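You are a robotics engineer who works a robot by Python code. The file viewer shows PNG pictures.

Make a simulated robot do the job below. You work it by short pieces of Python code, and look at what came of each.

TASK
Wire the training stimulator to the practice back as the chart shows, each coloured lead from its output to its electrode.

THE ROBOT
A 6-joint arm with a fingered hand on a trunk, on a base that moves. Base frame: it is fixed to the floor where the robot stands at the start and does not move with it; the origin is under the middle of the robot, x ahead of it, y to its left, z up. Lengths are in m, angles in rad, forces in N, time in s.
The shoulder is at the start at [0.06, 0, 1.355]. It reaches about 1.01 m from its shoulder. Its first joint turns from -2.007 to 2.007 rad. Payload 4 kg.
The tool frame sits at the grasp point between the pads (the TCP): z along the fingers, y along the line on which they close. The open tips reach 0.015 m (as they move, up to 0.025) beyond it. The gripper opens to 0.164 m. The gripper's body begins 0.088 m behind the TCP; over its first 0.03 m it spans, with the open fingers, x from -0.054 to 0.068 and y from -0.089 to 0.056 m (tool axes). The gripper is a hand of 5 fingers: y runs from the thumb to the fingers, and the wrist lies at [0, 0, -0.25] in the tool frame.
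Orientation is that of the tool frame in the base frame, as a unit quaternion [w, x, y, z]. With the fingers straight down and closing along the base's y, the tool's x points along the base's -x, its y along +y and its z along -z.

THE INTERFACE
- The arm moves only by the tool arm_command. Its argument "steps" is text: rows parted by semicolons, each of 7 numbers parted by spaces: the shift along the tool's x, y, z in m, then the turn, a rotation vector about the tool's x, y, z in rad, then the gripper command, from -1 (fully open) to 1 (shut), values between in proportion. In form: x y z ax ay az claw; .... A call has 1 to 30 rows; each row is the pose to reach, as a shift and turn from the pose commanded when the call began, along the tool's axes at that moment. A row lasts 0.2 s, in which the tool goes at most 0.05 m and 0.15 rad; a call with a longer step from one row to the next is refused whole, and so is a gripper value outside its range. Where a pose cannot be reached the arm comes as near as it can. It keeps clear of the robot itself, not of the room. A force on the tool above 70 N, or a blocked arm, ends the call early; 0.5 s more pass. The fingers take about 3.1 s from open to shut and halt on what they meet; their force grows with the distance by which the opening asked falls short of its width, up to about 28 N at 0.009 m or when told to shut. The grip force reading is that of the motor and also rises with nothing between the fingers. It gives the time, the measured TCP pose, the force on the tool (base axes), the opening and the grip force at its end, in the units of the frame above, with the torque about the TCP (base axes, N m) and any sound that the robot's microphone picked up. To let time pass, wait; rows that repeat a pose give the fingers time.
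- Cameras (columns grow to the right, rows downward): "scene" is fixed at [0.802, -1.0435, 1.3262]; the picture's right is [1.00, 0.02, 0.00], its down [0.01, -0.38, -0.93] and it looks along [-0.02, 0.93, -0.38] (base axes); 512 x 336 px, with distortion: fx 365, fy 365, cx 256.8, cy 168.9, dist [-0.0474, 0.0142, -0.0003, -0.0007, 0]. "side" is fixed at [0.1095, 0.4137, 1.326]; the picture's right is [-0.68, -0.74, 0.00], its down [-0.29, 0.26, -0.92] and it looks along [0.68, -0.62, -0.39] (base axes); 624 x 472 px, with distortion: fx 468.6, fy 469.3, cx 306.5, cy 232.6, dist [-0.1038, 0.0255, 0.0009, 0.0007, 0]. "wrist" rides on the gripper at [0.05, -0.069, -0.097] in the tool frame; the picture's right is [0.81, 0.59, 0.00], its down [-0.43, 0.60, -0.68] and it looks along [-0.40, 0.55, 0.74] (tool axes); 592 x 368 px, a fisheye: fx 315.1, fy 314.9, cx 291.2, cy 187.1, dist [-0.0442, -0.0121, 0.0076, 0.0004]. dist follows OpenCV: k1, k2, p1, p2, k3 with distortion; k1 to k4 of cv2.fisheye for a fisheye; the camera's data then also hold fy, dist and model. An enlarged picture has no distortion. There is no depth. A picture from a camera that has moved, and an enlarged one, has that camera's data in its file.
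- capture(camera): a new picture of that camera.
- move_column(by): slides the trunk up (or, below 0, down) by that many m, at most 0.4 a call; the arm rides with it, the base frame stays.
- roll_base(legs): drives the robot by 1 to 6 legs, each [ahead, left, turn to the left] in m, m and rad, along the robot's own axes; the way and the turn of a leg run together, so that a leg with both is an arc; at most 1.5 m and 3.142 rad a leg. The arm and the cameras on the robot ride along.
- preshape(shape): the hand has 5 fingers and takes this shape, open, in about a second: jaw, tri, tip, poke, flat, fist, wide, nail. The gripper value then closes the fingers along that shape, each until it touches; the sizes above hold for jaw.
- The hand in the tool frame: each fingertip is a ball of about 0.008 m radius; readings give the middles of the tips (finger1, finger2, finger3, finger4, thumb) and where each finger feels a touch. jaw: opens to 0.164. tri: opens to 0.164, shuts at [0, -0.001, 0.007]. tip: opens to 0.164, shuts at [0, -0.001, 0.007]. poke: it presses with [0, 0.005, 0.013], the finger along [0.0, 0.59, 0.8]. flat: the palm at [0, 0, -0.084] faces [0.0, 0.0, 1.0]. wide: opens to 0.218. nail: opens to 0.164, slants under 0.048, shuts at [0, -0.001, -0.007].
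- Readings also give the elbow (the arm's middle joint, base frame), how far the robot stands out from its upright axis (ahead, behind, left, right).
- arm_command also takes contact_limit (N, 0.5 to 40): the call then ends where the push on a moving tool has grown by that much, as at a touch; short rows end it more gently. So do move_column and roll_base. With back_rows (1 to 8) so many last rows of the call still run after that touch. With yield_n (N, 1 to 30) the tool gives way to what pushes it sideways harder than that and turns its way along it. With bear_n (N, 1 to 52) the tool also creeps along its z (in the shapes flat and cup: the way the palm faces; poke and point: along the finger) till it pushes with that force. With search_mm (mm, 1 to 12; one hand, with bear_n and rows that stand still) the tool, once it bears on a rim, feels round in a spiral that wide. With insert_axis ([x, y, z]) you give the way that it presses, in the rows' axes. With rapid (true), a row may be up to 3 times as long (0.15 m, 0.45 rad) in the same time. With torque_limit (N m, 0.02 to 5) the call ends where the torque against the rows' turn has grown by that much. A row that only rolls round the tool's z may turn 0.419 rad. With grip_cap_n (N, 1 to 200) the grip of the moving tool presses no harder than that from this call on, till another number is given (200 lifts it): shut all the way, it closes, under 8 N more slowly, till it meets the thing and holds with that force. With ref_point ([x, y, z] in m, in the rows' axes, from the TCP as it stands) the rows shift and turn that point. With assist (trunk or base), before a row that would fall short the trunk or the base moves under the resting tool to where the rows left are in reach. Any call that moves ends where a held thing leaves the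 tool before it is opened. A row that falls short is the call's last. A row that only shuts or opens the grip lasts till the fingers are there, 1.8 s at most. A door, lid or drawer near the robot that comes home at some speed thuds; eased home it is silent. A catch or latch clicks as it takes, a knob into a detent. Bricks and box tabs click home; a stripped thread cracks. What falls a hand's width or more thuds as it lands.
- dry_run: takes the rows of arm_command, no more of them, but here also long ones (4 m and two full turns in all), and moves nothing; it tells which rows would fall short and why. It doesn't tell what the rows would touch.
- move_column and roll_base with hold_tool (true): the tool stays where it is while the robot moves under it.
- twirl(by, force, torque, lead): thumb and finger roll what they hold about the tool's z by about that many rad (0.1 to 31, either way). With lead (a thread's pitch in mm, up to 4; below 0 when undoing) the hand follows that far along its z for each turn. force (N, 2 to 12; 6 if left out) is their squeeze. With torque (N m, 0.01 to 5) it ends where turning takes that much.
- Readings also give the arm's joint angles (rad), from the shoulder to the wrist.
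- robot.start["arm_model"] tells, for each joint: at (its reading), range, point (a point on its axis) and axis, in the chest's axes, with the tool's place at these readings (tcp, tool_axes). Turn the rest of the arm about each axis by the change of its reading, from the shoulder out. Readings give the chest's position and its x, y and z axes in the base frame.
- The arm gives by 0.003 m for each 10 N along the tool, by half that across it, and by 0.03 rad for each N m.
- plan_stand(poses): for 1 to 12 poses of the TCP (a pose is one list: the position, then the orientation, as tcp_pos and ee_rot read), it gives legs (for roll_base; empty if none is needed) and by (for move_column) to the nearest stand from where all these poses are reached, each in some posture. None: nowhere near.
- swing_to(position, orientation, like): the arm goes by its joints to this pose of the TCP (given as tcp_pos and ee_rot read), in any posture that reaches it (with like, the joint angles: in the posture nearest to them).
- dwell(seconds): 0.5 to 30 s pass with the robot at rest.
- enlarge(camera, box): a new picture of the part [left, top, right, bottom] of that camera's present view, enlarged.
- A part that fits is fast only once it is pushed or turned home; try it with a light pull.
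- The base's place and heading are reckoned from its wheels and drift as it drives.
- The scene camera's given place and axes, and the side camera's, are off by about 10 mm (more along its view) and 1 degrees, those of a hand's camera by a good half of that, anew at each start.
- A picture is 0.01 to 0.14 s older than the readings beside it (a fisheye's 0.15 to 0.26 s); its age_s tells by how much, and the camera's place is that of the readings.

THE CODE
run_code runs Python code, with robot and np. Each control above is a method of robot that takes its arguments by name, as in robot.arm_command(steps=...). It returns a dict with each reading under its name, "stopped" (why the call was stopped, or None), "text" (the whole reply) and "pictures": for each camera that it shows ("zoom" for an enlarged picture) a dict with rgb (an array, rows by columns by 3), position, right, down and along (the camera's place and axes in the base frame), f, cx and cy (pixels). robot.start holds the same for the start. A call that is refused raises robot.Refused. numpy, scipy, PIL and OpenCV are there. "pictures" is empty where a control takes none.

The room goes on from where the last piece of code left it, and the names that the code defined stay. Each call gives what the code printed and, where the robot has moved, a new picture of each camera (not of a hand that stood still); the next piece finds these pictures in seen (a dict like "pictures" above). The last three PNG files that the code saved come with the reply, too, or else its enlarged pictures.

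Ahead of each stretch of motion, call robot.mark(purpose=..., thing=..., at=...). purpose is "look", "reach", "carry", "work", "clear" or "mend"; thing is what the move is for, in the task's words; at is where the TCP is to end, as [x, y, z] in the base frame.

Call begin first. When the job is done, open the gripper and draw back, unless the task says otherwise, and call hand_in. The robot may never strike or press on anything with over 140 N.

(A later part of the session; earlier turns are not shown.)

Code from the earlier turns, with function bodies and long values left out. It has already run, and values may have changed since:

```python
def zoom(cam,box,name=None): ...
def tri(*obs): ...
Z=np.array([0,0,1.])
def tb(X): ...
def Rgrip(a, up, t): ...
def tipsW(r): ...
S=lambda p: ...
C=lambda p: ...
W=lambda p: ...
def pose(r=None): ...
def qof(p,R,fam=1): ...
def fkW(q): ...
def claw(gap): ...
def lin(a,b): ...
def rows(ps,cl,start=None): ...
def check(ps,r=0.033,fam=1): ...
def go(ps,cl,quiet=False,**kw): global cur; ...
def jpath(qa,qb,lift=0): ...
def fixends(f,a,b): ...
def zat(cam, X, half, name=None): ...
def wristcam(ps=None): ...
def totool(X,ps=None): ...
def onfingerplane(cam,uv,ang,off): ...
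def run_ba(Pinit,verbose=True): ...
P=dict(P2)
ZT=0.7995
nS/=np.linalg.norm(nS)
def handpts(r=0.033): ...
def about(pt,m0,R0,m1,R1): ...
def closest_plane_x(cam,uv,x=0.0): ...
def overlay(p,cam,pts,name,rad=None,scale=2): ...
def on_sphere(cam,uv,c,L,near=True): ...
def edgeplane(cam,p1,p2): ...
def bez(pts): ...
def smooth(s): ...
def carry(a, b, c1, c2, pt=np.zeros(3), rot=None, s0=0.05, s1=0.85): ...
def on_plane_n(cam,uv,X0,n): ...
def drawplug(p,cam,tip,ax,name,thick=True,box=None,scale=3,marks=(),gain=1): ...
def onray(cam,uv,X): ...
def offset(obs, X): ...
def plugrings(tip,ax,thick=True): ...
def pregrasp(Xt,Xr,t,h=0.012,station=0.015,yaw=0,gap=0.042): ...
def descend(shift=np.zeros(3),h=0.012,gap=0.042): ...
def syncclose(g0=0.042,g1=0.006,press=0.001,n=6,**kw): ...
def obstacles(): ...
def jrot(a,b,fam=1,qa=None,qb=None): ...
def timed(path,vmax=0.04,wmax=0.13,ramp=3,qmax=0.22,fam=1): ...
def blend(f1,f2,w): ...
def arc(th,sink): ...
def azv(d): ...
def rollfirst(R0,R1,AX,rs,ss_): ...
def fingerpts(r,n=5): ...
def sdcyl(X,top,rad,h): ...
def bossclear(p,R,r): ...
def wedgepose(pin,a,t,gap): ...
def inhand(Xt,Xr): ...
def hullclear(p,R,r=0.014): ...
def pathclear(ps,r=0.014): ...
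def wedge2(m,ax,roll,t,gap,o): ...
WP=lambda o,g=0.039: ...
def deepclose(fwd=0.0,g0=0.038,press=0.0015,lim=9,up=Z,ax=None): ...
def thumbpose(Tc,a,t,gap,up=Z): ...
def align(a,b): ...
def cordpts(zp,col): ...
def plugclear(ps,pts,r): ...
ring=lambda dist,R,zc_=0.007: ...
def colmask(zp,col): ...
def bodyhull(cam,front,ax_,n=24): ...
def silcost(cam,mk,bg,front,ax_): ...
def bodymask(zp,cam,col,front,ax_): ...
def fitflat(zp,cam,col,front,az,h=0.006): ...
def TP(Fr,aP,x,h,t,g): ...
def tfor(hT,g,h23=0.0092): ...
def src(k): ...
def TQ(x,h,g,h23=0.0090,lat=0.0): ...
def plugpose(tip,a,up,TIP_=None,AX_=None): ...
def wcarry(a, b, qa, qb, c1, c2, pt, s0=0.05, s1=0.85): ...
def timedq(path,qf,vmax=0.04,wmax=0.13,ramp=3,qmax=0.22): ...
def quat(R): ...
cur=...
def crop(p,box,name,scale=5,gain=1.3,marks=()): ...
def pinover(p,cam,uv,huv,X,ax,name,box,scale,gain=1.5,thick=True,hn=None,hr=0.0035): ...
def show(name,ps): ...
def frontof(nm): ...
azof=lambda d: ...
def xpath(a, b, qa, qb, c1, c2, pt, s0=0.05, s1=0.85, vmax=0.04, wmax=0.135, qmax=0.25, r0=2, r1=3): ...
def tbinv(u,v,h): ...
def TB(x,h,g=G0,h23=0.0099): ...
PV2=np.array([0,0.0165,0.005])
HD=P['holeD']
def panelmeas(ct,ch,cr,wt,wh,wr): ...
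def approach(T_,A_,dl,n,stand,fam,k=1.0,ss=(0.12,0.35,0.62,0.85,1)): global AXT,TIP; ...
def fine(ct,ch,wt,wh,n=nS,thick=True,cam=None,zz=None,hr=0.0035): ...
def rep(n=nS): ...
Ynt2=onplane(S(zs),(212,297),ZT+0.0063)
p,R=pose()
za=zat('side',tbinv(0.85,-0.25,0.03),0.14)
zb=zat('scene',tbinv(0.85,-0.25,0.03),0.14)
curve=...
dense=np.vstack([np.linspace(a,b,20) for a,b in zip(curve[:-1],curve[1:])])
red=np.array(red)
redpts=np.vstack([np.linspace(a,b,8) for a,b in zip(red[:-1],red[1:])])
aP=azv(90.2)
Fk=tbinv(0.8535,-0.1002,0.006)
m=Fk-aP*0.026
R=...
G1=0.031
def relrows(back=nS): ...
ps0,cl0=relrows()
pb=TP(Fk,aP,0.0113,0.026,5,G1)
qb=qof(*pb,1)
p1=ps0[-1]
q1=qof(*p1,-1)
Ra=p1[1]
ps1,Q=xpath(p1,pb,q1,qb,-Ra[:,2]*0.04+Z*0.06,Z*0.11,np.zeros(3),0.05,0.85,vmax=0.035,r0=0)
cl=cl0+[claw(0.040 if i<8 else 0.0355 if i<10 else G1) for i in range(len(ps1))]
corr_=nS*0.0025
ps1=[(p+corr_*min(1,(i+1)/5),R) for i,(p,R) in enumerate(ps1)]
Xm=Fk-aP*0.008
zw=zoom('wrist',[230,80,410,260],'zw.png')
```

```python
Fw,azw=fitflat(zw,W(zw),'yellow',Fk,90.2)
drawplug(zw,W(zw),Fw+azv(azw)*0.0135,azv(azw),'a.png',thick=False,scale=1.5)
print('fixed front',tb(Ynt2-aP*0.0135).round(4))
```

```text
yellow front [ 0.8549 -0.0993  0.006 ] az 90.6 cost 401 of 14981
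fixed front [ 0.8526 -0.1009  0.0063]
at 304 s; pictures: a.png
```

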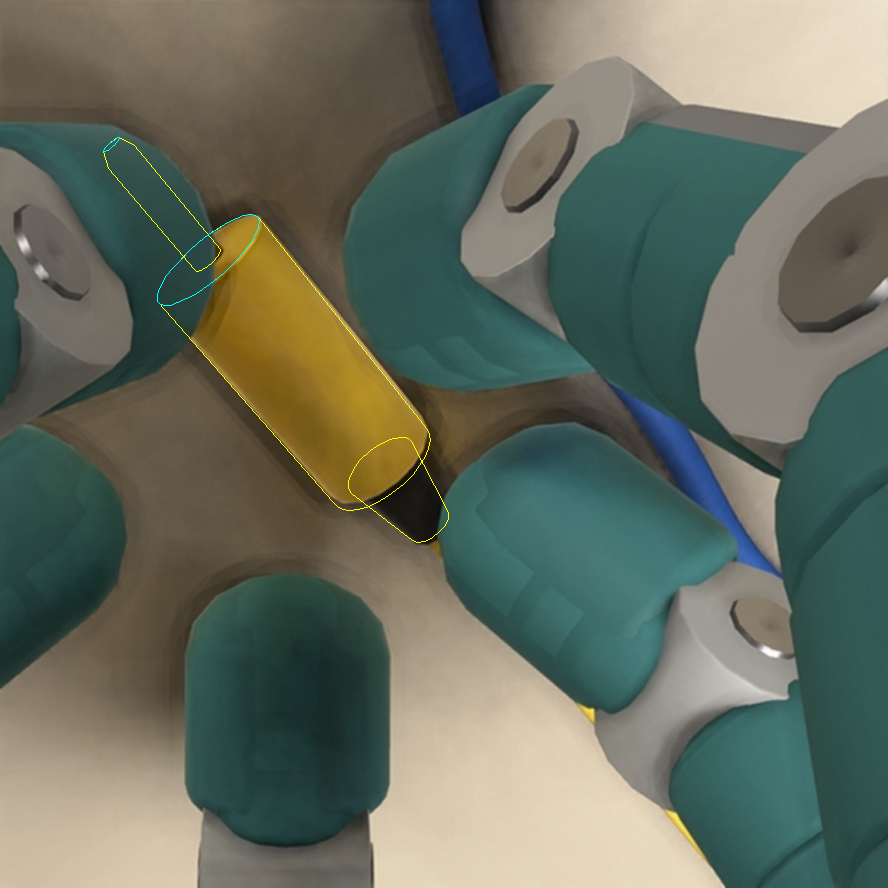

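```python
Fk=tbinv(0.8529,-0.1002,0.006); aP=azv(90.4)
def TA(x,h,g,h23=0.0102): return TP(Fk,aP,x,h,min(4,tfor(h,g,h23)),g)
seq=[(0.0108,0.0215),(0.0108,0.018),(0.0108,0.0155),(0.0113,0.0138),(0.0121,0.0123),(0.0129,0.0112),(0.0133,0.0105)]
ps=[TA(*s,G1) for s in seq]
r=go(ps,claw(G1),contact_limit=3.5,grip_cap_n=1)
print(np.array([tb(x) for x in tipsW(cur)]).round(4))
Xm=Fk-aP*0.008+Z*0.006
zs=zat('side',Xm,0.05,'zs.png'); zc=zat('scene',Xm,0.05,'zc.png'); zw=zoom('wrist',[230,90,410,270],'zw.png')
```

```text
time: 305.4
tcp_pos: [0.8347, 0.2114, 0.818]
ee_rot: [-0.006, 0.981, 0.193, 0.001]
ft_force: [0.0, 0.9, 1.1]
wrist_torque: [0.02, -0.01, -0.01]
finger_gap: 0.0308
grip_force: 0.0
shape: jaw
fingertips: [[0.0217, -0.0065, 0.0077], [0.0136, 0.0192, 0.0071], [-0.0141, 0.0189, 0.0071], [-0.0223, -0.0072, 0.0064], [0.0003, -0.025, 0.0069]]
touch: [-, -, -, -, [0.0005, -0.0217, 0.0144]]
joint angles: [-0.873, 1.484, 0.0, 0.934, 0.017, 0.714, 2.035]
elbow: [0.642, -0.0217, 1.3507]
joints allow a turn about the tool's z of: [0.873, -5.061]
trunk travel left (down, up): [-0.883, 0.107]
robot x, y, heading: [0.3492, -0.2908, -0.01]
stands out: [0.542, 0.328, 0.618, 0.308]
chest position: [0.3525, -0.2871, 1.3537]
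chest axes: [[1.0, -0.0073, -0.0014], [0.0073, 1.0, -0.003], [0.0014, 0.003, 1.0]]
[[ 0.8756 -0.1033  0.011 ]
 [ 0.8678 -0.1291  0.0112]
 [ 0.8401 -0.1292  0.0111]
 [ 0.8316 -0.1032  0.0121]
 [ 0.854  -0.0851  0.0119]]
at 306 s; pictures: scene, wrist, side, zs.png, zc.png, zw.png
```

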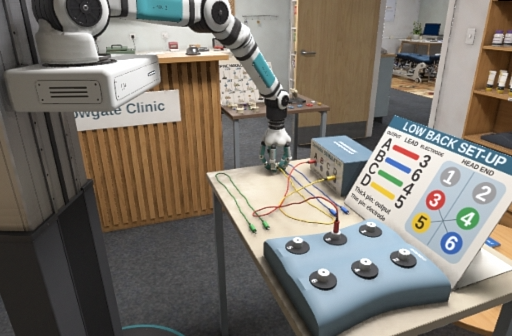

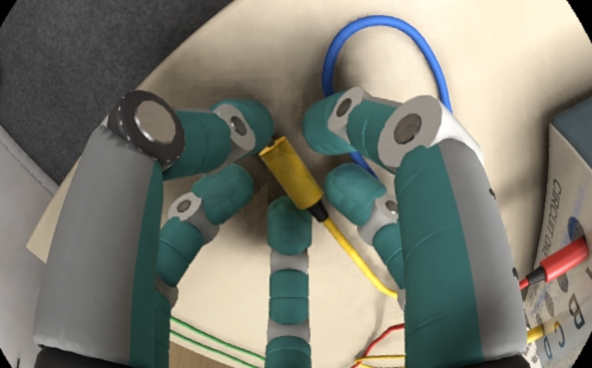

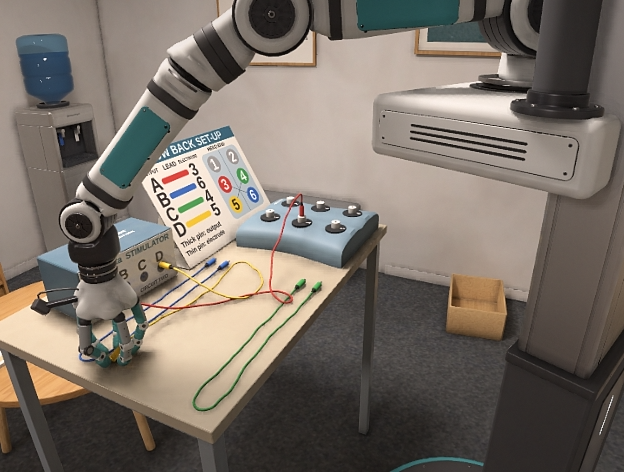

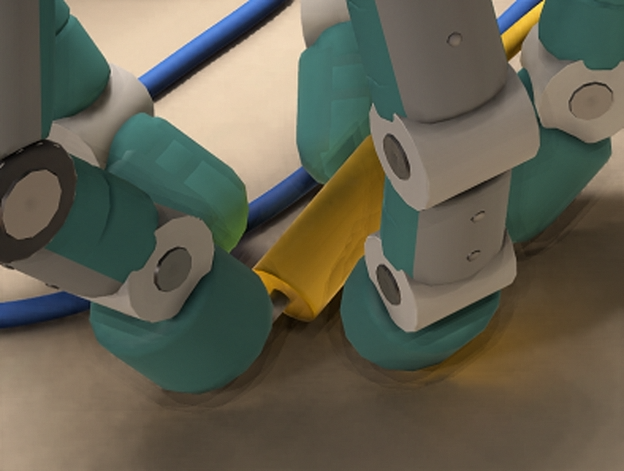

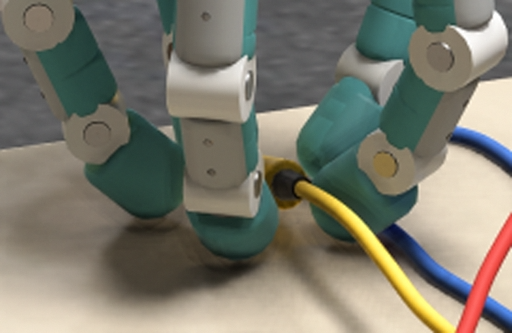

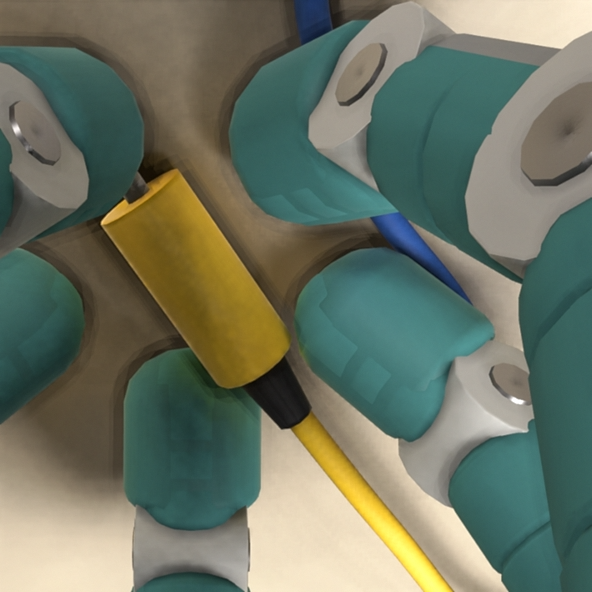

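```python
Xr,e=tri((W(zw),(299,418)),(C(zc),(299,186))); print(tb(Xr).round(4),e)
Xf,e=tri((W(zw),(142,196)),(S(zs),(283,296))); print(tb(Xf).round(4),e,np.linalg.norm(Xf-Xr))
ax=(Xf-Xr)/np.linalg.norm(Xf-Xr); print('tilt',np.degrees(np.arcsin(-ax[2])),'az',azof(ax))
T_,A_=inhand(Xf+ax*0.0135,Xr)
```

```text
[ 0.8545 -0.1352  0.0167] [0.0011207014031199656, 0.001120701403120056]
[ 0.8542 -0.1005  0.0045] [0.0008394347578056574, 0.0008394347578056173] 0.03674768870787126
tilt 19.359678662911552 az 90.5124168828541
len 0.0502 TIP [ 0.0003 -0.0222  0.0187] AX [ 0.002 -0.94   0.342] t 20.0
f1 from tip 18.5  lateral 21.4  above 5.0  dist 22.0
f2 from tip 42.8  lateral 13.4  above -3.3  dist 13.8
f3 from tip 42.6  lateral -14.3  above -3.2  dist 14.7
f4 from tip 18.3  lateral -22.6  above 6.4  dist 23.5
th from tip 1.4  lateral -0.0  above 12.1  dist 12.1
at 306 s; pictures: none, as the robot has not moved
```

```python
p_,R_=pose(); Tc=p_+R_@np.array([0,-0.0235,0.0068]); hT=tb(Tc)[2]; print(hT)
G2=0.027
seq=((0.0,G1,0.0104),(0.0,G1,0.0099),(-0.0003,G2,0.0099),(-0.0003,G2,0.0099))
ps=[thumbpose(Tc+aP*x,aP,tfor(hT,g,h23),g) for x,g,h23 in seq]
r=go(ps,[claw(s[1]) for s in seq],contact_limit=4)
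print(np.array([tb(x) for x in tipsW(cur)]).round(4))
zs=zat('side',Xm,0.05,'zs.png'); zc=zat('scene',Xm,0.05,'zc.png'); zw=zoom('wrist',[230,90,410,270],'zw.png')
```

```text
0.011968168863608852
time: 306.8
tcp_pos: [0.8345, 0.2128, 0.8162]
ee_rot: [-0.027, 0.982, 0.189, -0.006]
ft_force: [-0.8, -0.4, 0.2]
wrist_torque: [0.02, 0.02, 0.02]
finger_gap: 0.0306
grip_force: 1.6
shape: jaw
fingertips: [[0.0198, -0.0056, 0.0068], [0.0132, 0.019, 0.0055], [-0.0129, 0.0183, 0.006], [-0.0209, -0.0065, 0.0062], [0.0001, -0.0214, 0.0064]]
joint angles: [-0.86, 1.48, 0.0, 0.946, 0.077, 0.691, 1.984]
elbow: [0.645, -0.0211, 1.3486]
joints allow a turn about the tool's z of: [1.047, -4.887]
trunk travel left (down, up): [-0.883, 0.107]
robot x, y, heading: [0.3492, -0.2908, -0.01]
stands out: [0.547, 0.328, 0.616, 0.308]
chest position: [0.3526, -0.2872, 1.3537]
chest axes: [[1.0, -0.0073, -0.0015], [0.0073, 1.0, -0.0029], [0.0015, 0.0029, 1.0]]
[[ 0.8741 -0.1028  0.0102]
 [ 0.8676 -0.1274  0.0101]
 [ 0.8415 -0.1268  0.0097]
 [ 0.8334 -0.102   0.0109]
 [ 0.8543 -0.0871  0.0115]]
at 307 s; pictures: scene, wrist, side, zs.png, zc.png, zw.png
```

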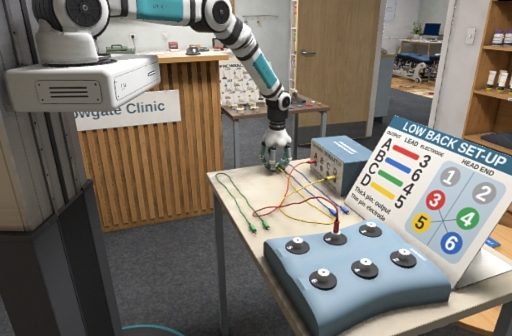

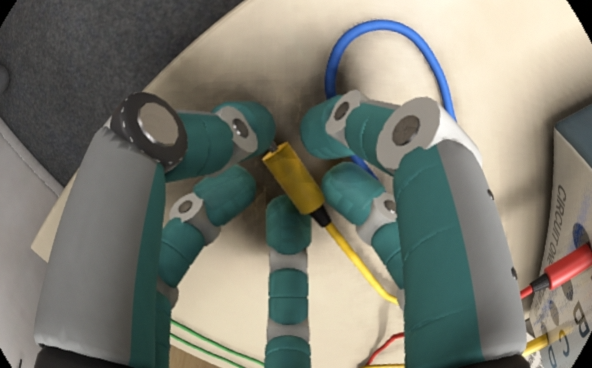

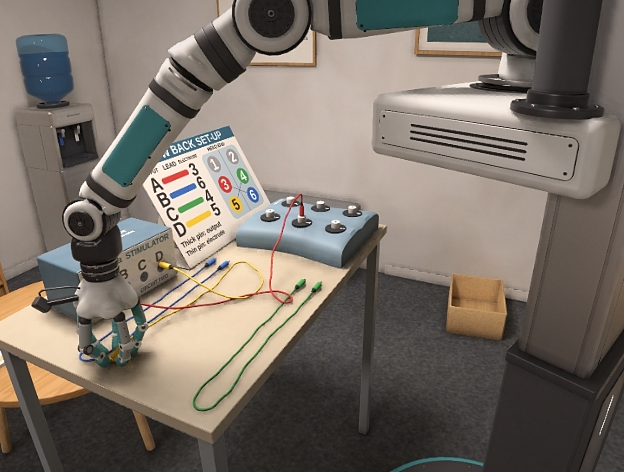

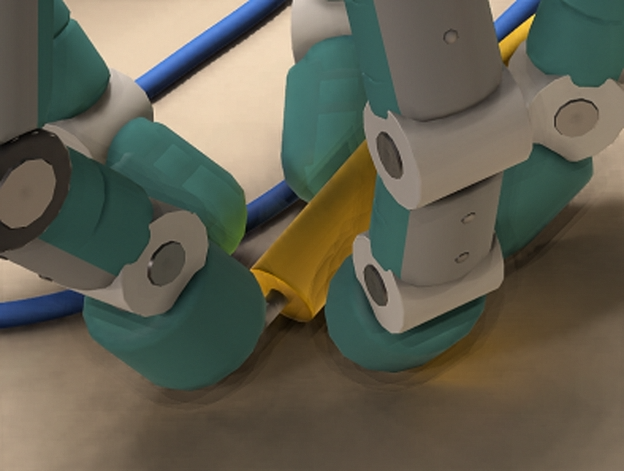

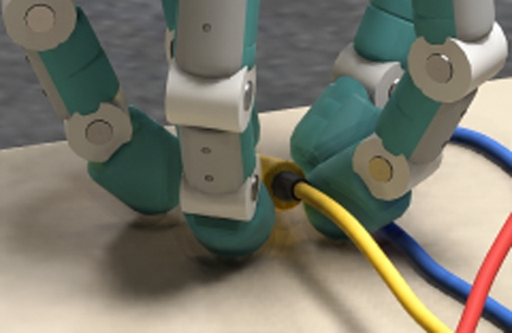

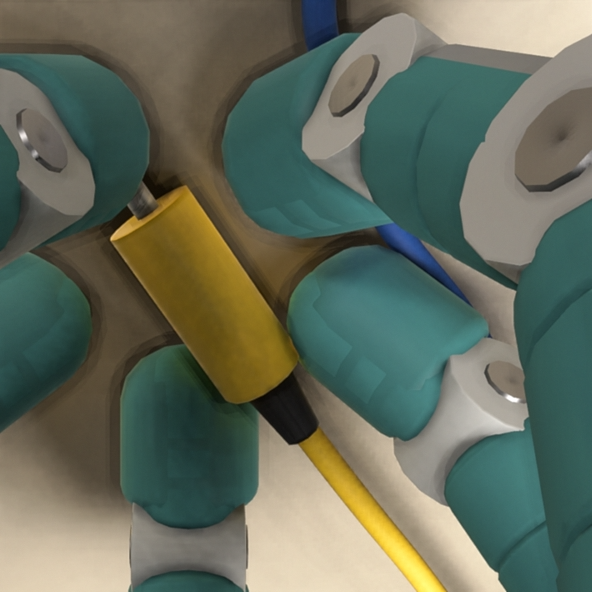

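```python
def pitchback(aP,ts,y23,zend=0.0026):
    p_,R_=pose(); PV=np.array([0,y23,0.005]); m0=p_+R_@PV; ps=[]
    for t in ts:
        z=zend*(max(0,t-8)/40.5)**2.2+0.0002*min(1,t/15)
        R=Rgrip(aP,Z,np.radians(t)); ps.append((m0+Z*z-R@PV,R))
    return ps
ps=pitchback(aP,(6,12,19,26,33,39.5,45,48.5),0.0185)
print(pathclear(ps,0.0225),plugclear(ps,redpts,0.0225))
r=go(ps,claw(G2),contact_limit=3.5)
print(np.array([tb(x) for x in tipsW(cur)]).round(4))
zs=zat('side',Xm,0.05,'zs.png'); zc=zat('scene',Xm,0.05,'zc.png'); zw=zoom('wrist',[230,90,410,270],'zw.png')
```

```text
{'table': 0.0018} [0.04, 0.036, 0.032, 0.027, 0.02, 0.014, 0.009, 0.005]
time: 308.4
tcp_pos: [0.8331, 0.2091, 0.8233]
ee_rot: [-0.205, 0.96, 0.185, -0.039]
ft_force: [0.3, 0.5, 0.1]
wrist_torque: [0.03, 0.0, -0.02]
finger_gap: 0.0274
grip_force: 0.0
shape: jaw
fingertips: [[0.0208, -0.0058, 0.0072], [0.0129, 0.0179, 0.0069], [-0.0141, 0.0183, 0.0064], [-0.0213, -0.0069, 0.0067], [0.0001, -0.0214, 0.0064]]
touch: [-, [0.0068, 0.0173, 0.0061], [-0.0058, 0.0176, 0.0047], -, -]
joint angles: [-0.728, 1.421, 0.0, 1.134, 0.782, 0.579, 1.246]
elbow: [0.6749, -0.0566, 1.3688]
joints allow a turn about the tool's z of: [1.745, -4.189]
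trunk travel left (down, up): [-0.883, 0.107]
robot x, y, heading: [0.3491, -0.2908, -0.01]
stands out: [0.566, 0.328, 0.565, 0.308]
chest position: [0.3521, -0.2867, 1.3537]
chest axes: [[1.0, -0.0074, -0.0012], [0.0074, 1.0, -0.0032], [0.0012, 0.0032, 1.0]]
stopped in row 6: the held thing left the tool; the commanded pose is now the measured one
[[ 0.8724 -0.1034  0.0196]
 [ 0.8646 -0.1252  0.0102]
 [ 0.8376 -0.1259  0.0105]
 [ 0.8303 -0.1028  0.0205]
 [ 0.8516 -0.0896  0.0267]]
at 309 s; pictures: scene, wrist, side, zs.png, zc.png, zw.png
```

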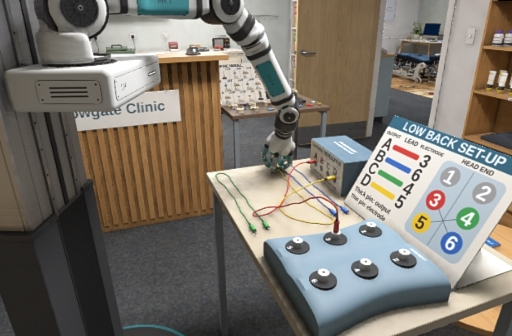

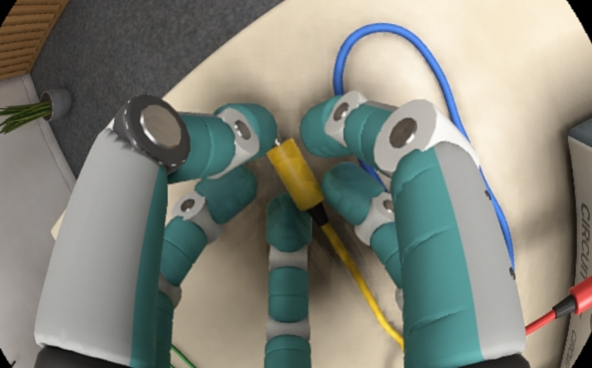

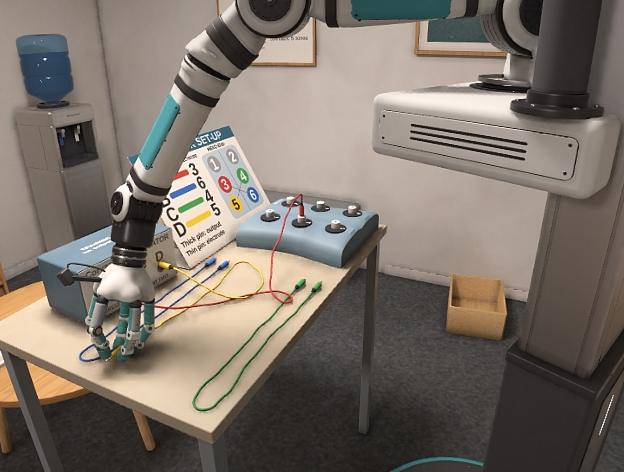

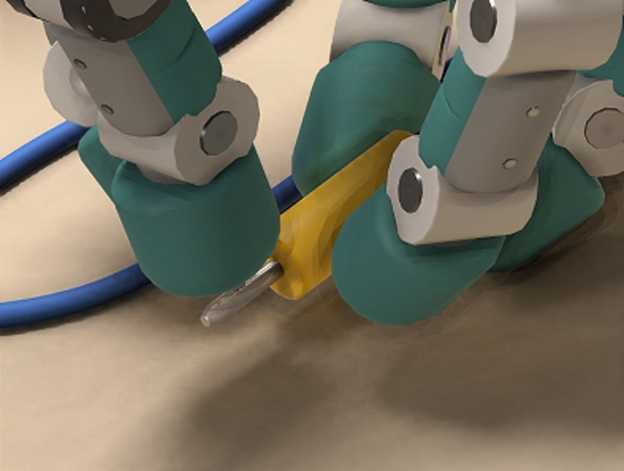

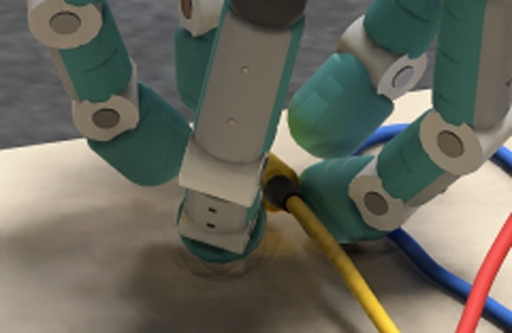

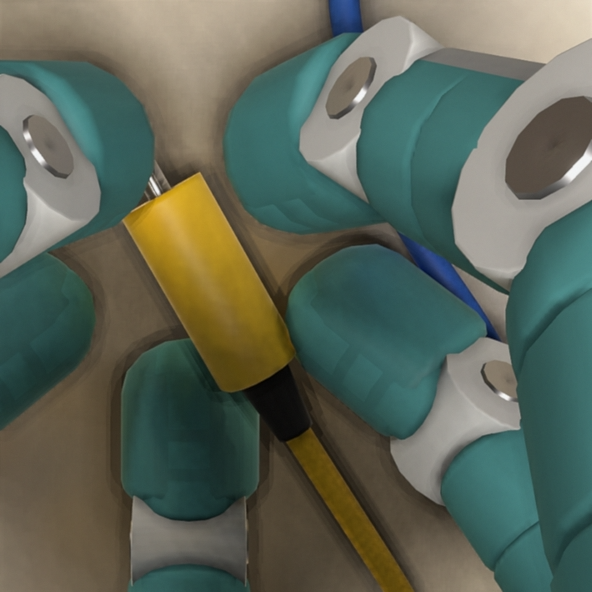

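```python
Xr,e=tri((W(zw),(297,432)),(C(zc),(292,200))); print(tb(Xr).round(4),e)
Xf,e=tri((W(zw),(162,197)),(S(zs),(283,264))); print(tb(Xf).round(4),e,np.linalg.norm(Xf-Xr))
ax=(Xf-Xr)/np.linalg.norm(Xf-Xr); print('tilt',np.degrees(np.arcsin(-ax[2])),'az',azof(ax))
T_,A_=inhand(Xf+ax*0.0135,Xr)
drawplug(zs,S(zs),Xf+ax*0.0135,ax,'a.png',thick=False,scale=1.5,marks=tipsW(cur))
```

```text
[ 0.8528 -0.1357  0.0133] [0.0013497909057698472, 0.0013497909057699374]
[ 0.8538 -0.1002  0.0106] [0.0016970107060278582, 0.0016970107060278272] 0.03554104374683877
tilt 4.293645224716842 az 88.27049184427385
len 0.049 TIP [ 0.0027 -0.017   0.0231] AX [ 0.034 -0.879  0.475] t 28.4
f1 from tip 16.8  lateral 18.7  above 8.7  dist 20.6
f2 from tip 38.0  lateral 11.5  above -2.3  dist 11.8
f3 from tip 39.5  lateral -15.4  above -2.1  dist 15.6
f4 from tip 17.5  lateral -23.4  above 9.6  dist 25.3
th from tip 4.1  lateral -2.4  above 16.8  dist 17.0
at 309 s; pictures: a.png
```

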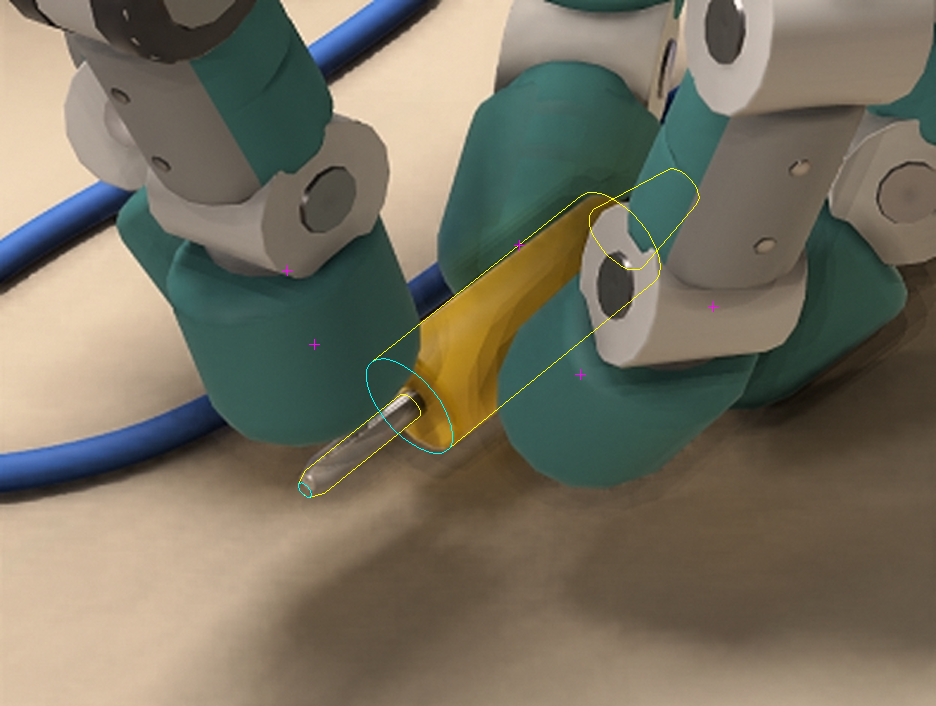

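```python
p_,R_=pose(); PV=np.array([0,0.018,0.005]); m0=p_+R_@PV; ps=[]
for t,z in ((28,0.0001),(34,0.0003),(40,0.0007),(44,0.0012),(46,0.0015)):
    R=Rgrip(aP,Z,np.radians(t)); ps.append((m0+Z*z-R@PV,R))
print(pathclear(ps,0.0225))
r=go(ps,claw(G2),contact_limit=3.5)
print(np.array([tb(x) for x in tipsW(cur)]).round(4))
zs=zat('side',Xm,0.05,'zs.png'); zc=zat('scene',Xm,0.05,'zc.png'); zw=zoom('wrist',[230,90,410,270],'zw.png')
```

```text
{'table': 0.003}
time: 310.2
tcp_pos: [0.8364, 0.2035, 0.8301]
ee_rot: [-0.384, 0.904, 0.173, -0.075]
ft_force: [-0.5, 0.4, -1.0]
wrist_torque: [0.0, 0.03, -0.01]
finger_gap: 0.0275
grip_force: 0.1
shape: jaw
fingertips: [[0.0208, -0.0058, 0.0072], [0.0128, 0.0171, 0.0059], [-0.0144, 0.0171, 0.0053], [-0.0213, -0.0069, 0.0067], [0.0001, -0.0214, 0.0064]]
touch: [-, [0.0062, 0.0162, 0.0049], [-0.0059, 0.0167, 0.0047], -, -]
joint angles: [-0.593, 1.513, 0.0, 1.108, 1.272, 0.831, 0.719]
elbow: [0.704, -0.0974, 1.3373]
joints allow a turn about the tool's z of: [2.269, -3.665]
trunk travel left (down, up): [-0.883, 0.107]
robot x, y, heading: [0.3492, -0.2908, -0.01]
stands out: [0.613, 0.328, 0.529, 0.308]
chest position: [0.3546, -0.2884, 1.3552]
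chest axes: [[1.0, -0.0073, -0.0019], [0.0073, 1.0, -0.0023], [0.0019, 0.0023, 1.0]]
[[ 0.8734 -0.1089  0.0297]
 [ 0.8654 -0.1257  0.0142]
 [ 0.8382 -0.1262  0.0146]
 [ 0.8313 -0.1086  0.031 ]
 [ 0.8527 -0.0987  0.0416]]
at 310 s; pictures: scene, wrist, side, zs.png, zc.png, zw.png
```

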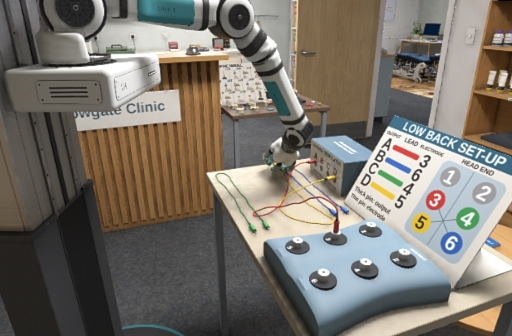

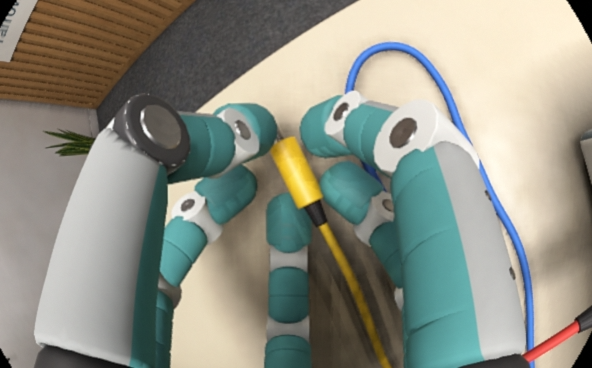

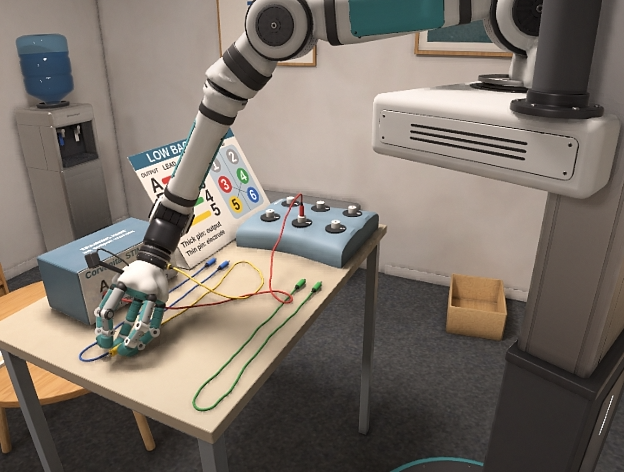

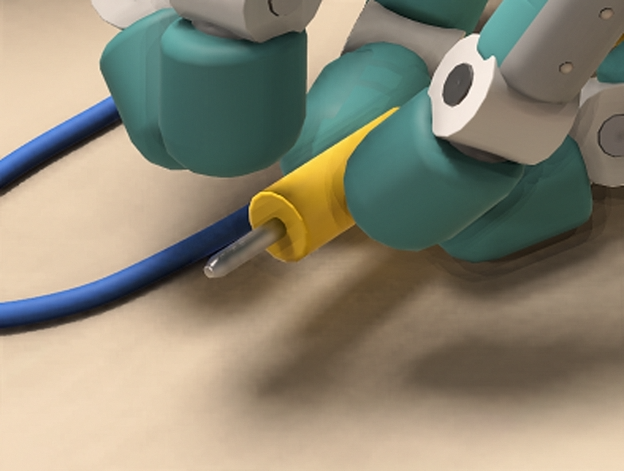

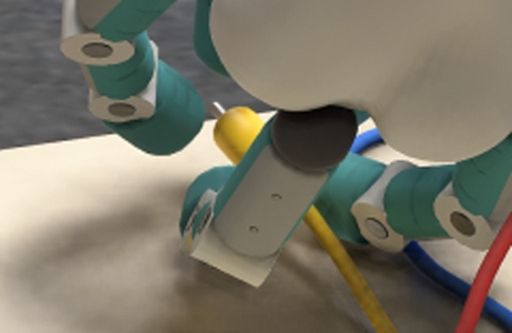

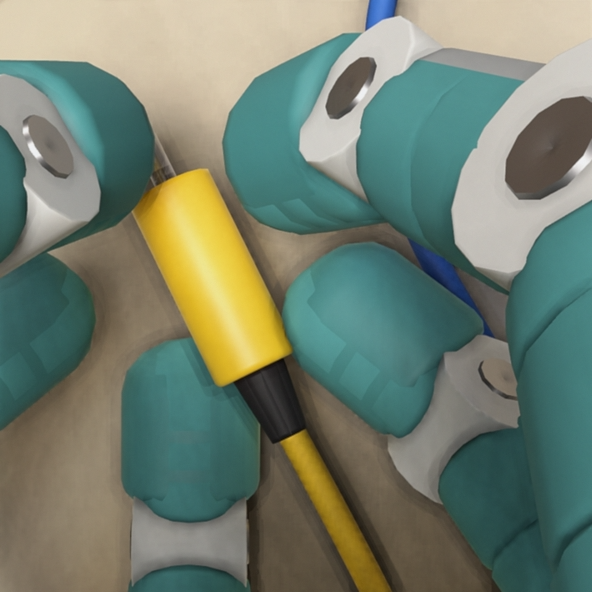

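```python
Xt,e=tri((S(zs),(211,270)),(C(zc),(216,104))); print(tb(Xt).round(4),e)
Xf,e=tri((S(zs),(278,226)),(C(zc),(235,128))); print(tb(Xf).round(4),e)
Xf2,e=tri((W(zw),(172,188)),(S(zs),(278,226))); print(tb(Xf2).round(4),e)
Xr,e=tri((W(zw),(290,436)),(C(zc),(294,182))); print(tb(Xr).round(4),e)
ax=(Xt-Xf)/np.linalg.norm(Xt-Xf); print(np.linalg.norm(Xt-Xf),'tilt',np.degrees(np.arcsin(-ax[2])),'az',azof(ax))
T_,A_=inhand(Xt,Xt-ax*0.0507)
drawplug(zs,S(zs),Xt,ax,'a.png',thick=False,scale=1.5,marks=tipsW(cur))
drawplug(zw,W(zw),Xt,ax,'b.png',thick=False,scale=1.5,marks=tipsW(cur))
```

```text
[ 0.851  -0.0878  0.0207] [0.0001726355523059122, 0.00017263555230596635]
[ 0.851  -0.1008  0.0195] [0.00014359547543387027, 0.00014359547543400913]
[ 0.8539 -0.1005  0.0182] [0.001965182608455139, 0.0019651826084552443]
[ 0.8538 -0.1355  0.0173] [0.0019253080101160414, 0.0019253080101157938]
0.013002751310701088 tilt -5.383254581916905 az 89.75060146290663
len 0.0507 TIP [-0.0015 -0.0139  0.0287] AX [ 0.007 -0.758  0.652] t 40.7
f1 from tip 20.0  lateral 22.4  above 11.0  dist 25.0
f2 from tip 38.3  lateral 14.6  above -2.9  dist 14.9
f3 from tip 38.8  lateral -12.6  above -2.4  dist 12.9
f4 from tip 19.8  lateral -19.7  above 12.1  dist 23.1
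th from tip 8.8  lateral 1.7  above 21.8  dist 21.9
at 310 s; pictures: a.png, b.png
```

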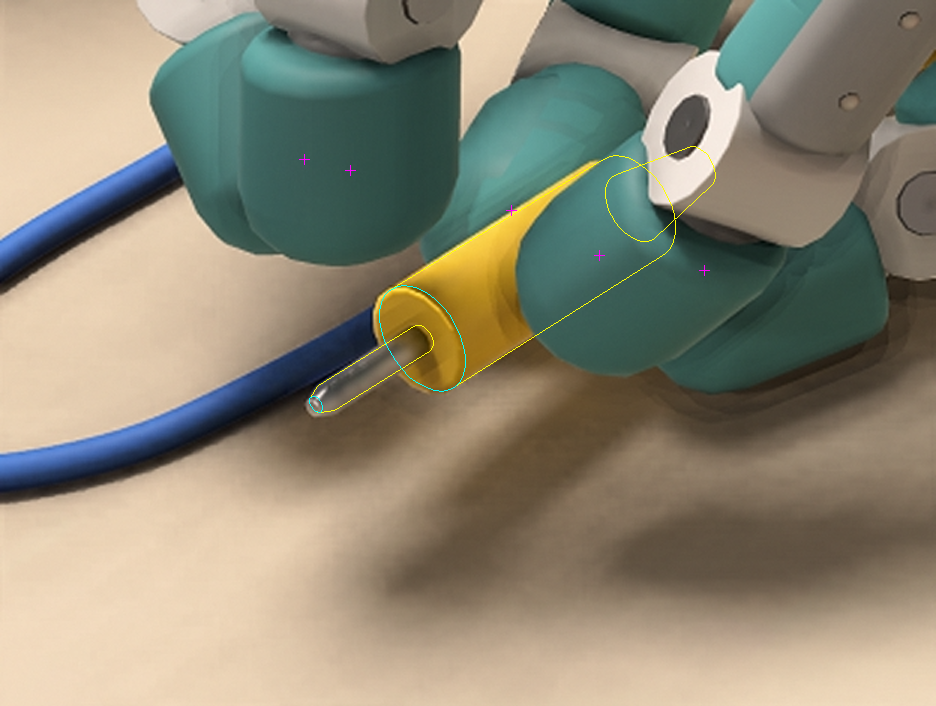

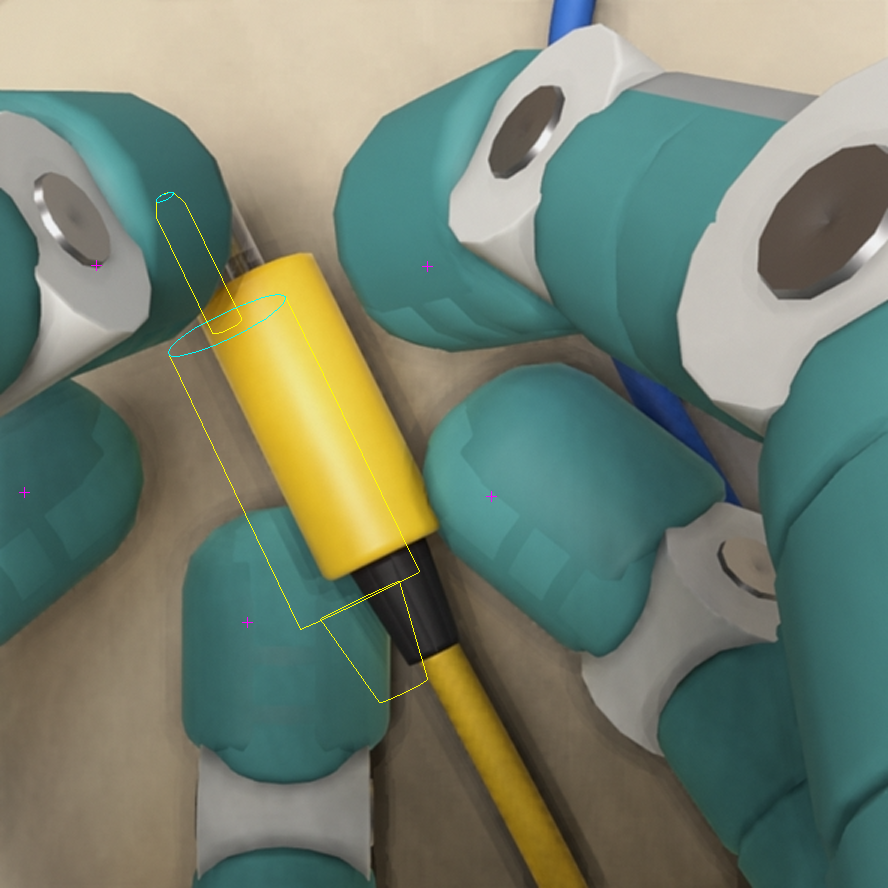

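```python
p_,R_=pose()
robot.mark(purpose='carry',thing='yellow lead, thin pin to electrode 5',at=list(map(float,P['E5']+Z*0.05)))
hs=(0.0,0.0005,0.0015,0.003,0.006,0.010,0.015,0.02,0.024); gs=(0.023,0.019,0.015,0.011,0.007,0.003,0,0,0)
r=go([(p_+Z*h,R_) for h in hs],[claw(g) for g in gs],grip_cap_n=6)
Xm=pose()[0]+pose()[1]@np.array([0,0,0.012])
zs=zat('side',Xm,0.05,'zs.png'); zc=zat('scene',Xm,0.05,'zc.png'); zw=zoom('wrist',[230,90,410,270],'zw.png')
```

```text
time: 313.0
tcp_pos: [0.8371, 0.2045, 0.8541]
ee_rot: [-0.384, 0.904, 0.173, -0.076]
ft_force: [-0.1, 0.5, -0.1]
wrist_torque: [-0.03, 0.0, -0.01]
finger_gap: 0.0236
grip_force: 6.3
shape: jaw
fingertips: [[0.0103, -0.0036, 0.0027], [0.011, 0.0111, 0.0048], [-0.0125, 0.0112, 0.0045], [-0.0123, -0.004, 0.0034], [0.0004, -0.0148, 0.0044]]
touch: [[0.0072, -0.0002, 0.0049], [0.0071, 0.0093, 0.0026], [-0.0054, 0.0098, 0.0027], [-0.0076, 0.0002, 0.0062], -]
joint angles: [-0.593, 1.443, 0.0, 1.178, 1.272, 0.831, 0.721]
elbow: [0.7041, -0.0963, 1.3608]
joints allow a turn about the tool's z of: [2.269, -3.665]
trunk travel left (down, up): [-0.883, 0.107]
robot x, y, heading: [0.3492, -0.2908, -0.01]
stands out: [0.613, 0.328, 0.523, 0.308]
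chest position: [0.3545, -0.2884, 1.3552]
chest axes: [[1.0, -0.0073, -0.0018], [0.0073, 1.0, -0.0024], [0.0018, 0.0023, 1.0]]
at 313 s; pictures: scene, wrist, side, zs.png, zc.png, zw.png
```

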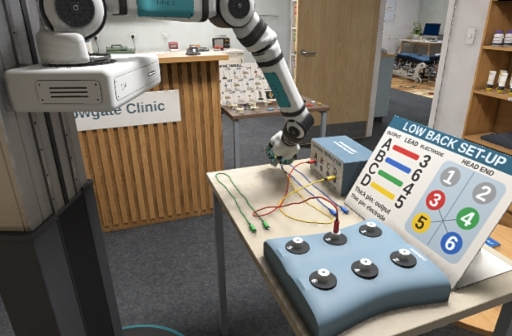

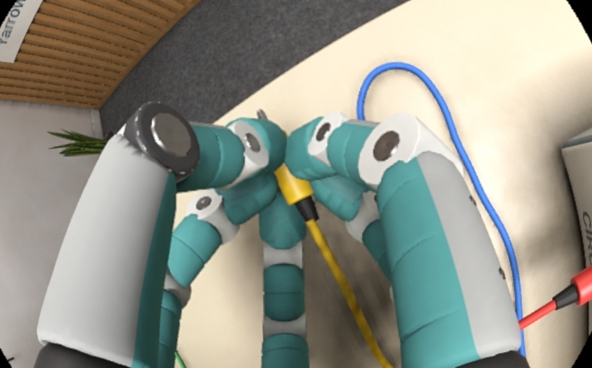

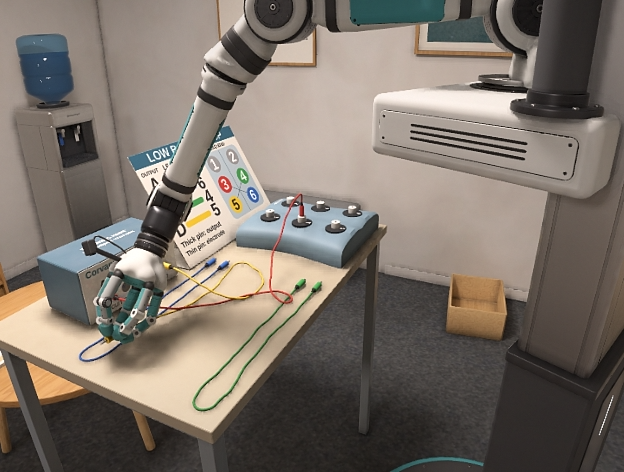

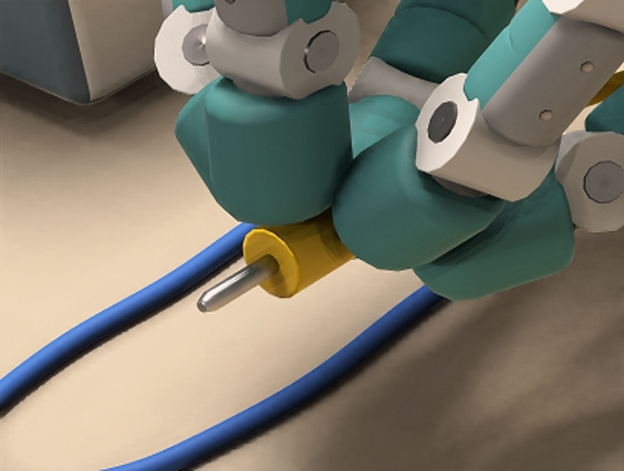

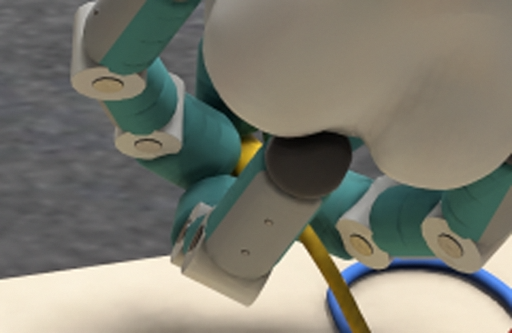

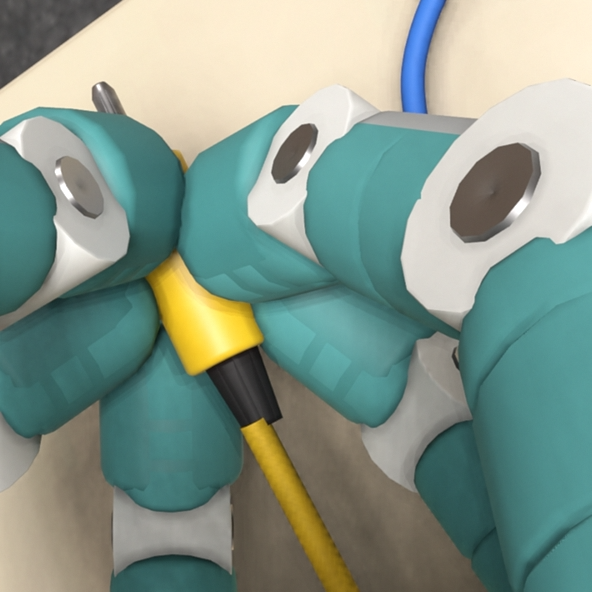

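```python
Xt2,res=tri((S(zs),(203,306)),(W(zw),(99,86))); print(tb(Xt2).round(4),res)
Xf2,res=tri((S(zs),(271,263)),(W(zw),(145,168))); print(tb(Xf2).round(4),res)
for near in (True,False):
    Xr=on_sphere(W(zw),(263,421),Xt2,0.0507,near); inhand(Xt2,Xr)
TIP=np.array([-0.0005,-0.020,0.0275]); AXT=np.array([-0.03,-np.cos(np.radians(42)),np.sin(np.radians(42))]); AXT/=np.linalg.norm(AXT)
p,R=pose(); drawplug(zs,S(zs),p+R@TIP,R@AXT,'a.png',thick=False,scale=1.5)
print(qof(p,R,1).round(2))
E3pts=np.array([P['E3']+Z*h for h in np.linspace(0,0.075,12)])
for az in (60,90,120,150,165,180,200,215,232,250,270):
    pb=plugpose(P['E5']-Z*0.0135,-Z,azv(az)); show('E5 up%d'%az,pb); print('      E3 clear',plugclear([pb],E3pts,0.013))
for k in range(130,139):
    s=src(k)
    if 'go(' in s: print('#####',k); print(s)
```

```text
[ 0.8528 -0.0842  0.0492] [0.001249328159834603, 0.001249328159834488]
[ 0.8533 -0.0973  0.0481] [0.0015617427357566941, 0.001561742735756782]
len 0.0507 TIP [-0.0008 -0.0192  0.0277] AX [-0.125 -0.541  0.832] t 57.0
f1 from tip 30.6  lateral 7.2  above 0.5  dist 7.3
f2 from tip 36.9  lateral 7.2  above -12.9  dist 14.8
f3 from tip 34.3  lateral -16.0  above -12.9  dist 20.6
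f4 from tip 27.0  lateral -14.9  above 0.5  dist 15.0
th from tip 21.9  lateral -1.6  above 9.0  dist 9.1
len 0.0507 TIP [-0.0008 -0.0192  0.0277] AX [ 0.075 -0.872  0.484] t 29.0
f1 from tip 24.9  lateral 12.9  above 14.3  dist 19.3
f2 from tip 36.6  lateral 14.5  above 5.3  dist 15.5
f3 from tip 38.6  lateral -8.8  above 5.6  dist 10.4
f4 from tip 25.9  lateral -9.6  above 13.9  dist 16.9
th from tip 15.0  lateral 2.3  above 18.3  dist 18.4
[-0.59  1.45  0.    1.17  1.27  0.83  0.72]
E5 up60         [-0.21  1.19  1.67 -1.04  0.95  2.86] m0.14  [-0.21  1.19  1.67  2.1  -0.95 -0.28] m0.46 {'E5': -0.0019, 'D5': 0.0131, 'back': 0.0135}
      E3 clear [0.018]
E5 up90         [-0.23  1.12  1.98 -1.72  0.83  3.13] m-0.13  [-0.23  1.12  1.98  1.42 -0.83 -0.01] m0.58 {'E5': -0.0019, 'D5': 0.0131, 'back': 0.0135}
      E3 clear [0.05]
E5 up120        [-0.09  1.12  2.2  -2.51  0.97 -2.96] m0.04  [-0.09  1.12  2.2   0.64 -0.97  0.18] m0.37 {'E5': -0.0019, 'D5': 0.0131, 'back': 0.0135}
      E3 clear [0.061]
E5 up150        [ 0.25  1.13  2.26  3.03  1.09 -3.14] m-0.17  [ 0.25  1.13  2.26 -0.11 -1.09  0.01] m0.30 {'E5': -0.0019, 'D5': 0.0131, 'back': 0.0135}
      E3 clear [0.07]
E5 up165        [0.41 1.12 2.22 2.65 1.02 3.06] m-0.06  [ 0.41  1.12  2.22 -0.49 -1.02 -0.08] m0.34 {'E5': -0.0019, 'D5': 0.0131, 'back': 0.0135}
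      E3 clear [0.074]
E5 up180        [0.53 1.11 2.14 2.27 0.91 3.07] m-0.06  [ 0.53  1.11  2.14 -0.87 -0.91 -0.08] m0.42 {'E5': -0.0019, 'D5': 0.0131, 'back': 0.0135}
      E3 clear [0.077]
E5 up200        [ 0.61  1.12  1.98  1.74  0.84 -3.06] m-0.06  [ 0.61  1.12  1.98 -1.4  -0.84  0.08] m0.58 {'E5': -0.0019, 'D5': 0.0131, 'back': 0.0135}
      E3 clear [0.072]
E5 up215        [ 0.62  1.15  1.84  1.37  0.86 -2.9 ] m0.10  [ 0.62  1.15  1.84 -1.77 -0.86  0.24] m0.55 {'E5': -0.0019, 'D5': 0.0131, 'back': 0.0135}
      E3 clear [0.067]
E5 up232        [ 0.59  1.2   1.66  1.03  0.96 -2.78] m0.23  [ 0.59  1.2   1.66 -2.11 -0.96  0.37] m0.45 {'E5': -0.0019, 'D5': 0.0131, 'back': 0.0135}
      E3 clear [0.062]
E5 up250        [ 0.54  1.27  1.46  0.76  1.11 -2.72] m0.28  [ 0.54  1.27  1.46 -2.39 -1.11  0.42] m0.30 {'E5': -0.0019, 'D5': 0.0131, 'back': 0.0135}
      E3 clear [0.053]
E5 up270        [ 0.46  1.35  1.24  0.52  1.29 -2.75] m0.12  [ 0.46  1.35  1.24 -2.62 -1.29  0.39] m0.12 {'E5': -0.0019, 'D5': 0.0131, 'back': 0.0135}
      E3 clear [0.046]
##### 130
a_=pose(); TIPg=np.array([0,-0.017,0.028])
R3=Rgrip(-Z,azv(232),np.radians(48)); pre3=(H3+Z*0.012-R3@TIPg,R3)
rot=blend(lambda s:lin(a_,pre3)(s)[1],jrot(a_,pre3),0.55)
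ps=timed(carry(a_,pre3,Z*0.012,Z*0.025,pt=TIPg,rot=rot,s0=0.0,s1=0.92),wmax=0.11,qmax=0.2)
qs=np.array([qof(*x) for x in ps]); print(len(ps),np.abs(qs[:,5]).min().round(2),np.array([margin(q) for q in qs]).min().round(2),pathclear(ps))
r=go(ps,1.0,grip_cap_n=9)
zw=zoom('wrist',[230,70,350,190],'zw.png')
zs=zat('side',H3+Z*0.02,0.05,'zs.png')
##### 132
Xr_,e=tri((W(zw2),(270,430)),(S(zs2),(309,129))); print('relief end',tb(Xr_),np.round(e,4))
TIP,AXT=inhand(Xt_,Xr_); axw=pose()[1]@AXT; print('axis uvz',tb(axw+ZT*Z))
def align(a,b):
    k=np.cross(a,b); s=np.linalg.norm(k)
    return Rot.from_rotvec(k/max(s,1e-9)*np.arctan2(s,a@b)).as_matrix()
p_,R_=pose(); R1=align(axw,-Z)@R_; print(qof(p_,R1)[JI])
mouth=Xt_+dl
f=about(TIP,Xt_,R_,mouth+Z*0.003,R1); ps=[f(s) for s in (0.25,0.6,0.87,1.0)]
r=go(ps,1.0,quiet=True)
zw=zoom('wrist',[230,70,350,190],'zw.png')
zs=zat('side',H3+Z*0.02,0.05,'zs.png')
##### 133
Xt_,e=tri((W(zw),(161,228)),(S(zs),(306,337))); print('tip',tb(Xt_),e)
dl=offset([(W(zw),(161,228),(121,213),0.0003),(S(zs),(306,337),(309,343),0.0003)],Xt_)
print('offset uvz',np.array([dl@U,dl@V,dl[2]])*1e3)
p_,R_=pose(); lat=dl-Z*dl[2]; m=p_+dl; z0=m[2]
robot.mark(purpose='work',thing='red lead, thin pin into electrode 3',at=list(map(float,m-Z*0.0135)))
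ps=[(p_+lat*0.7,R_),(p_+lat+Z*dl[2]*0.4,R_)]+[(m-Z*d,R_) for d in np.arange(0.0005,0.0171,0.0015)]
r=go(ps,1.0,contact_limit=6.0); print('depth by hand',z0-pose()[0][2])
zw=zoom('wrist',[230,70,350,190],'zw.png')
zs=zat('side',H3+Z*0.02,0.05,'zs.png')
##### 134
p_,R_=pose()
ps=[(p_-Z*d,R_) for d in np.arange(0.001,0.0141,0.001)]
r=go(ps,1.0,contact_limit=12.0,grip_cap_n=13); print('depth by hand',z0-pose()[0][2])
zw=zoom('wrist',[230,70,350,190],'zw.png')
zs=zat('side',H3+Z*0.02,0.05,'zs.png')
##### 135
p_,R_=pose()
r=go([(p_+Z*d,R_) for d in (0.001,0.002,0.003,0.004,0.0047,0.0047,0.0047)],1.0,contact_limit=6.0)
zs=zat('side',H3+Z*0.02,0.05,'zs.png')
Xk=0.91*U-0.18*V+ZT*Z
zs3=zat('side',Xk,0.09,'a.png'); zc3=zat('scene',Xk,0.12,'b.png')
at 313 s; pictures: a.png
```

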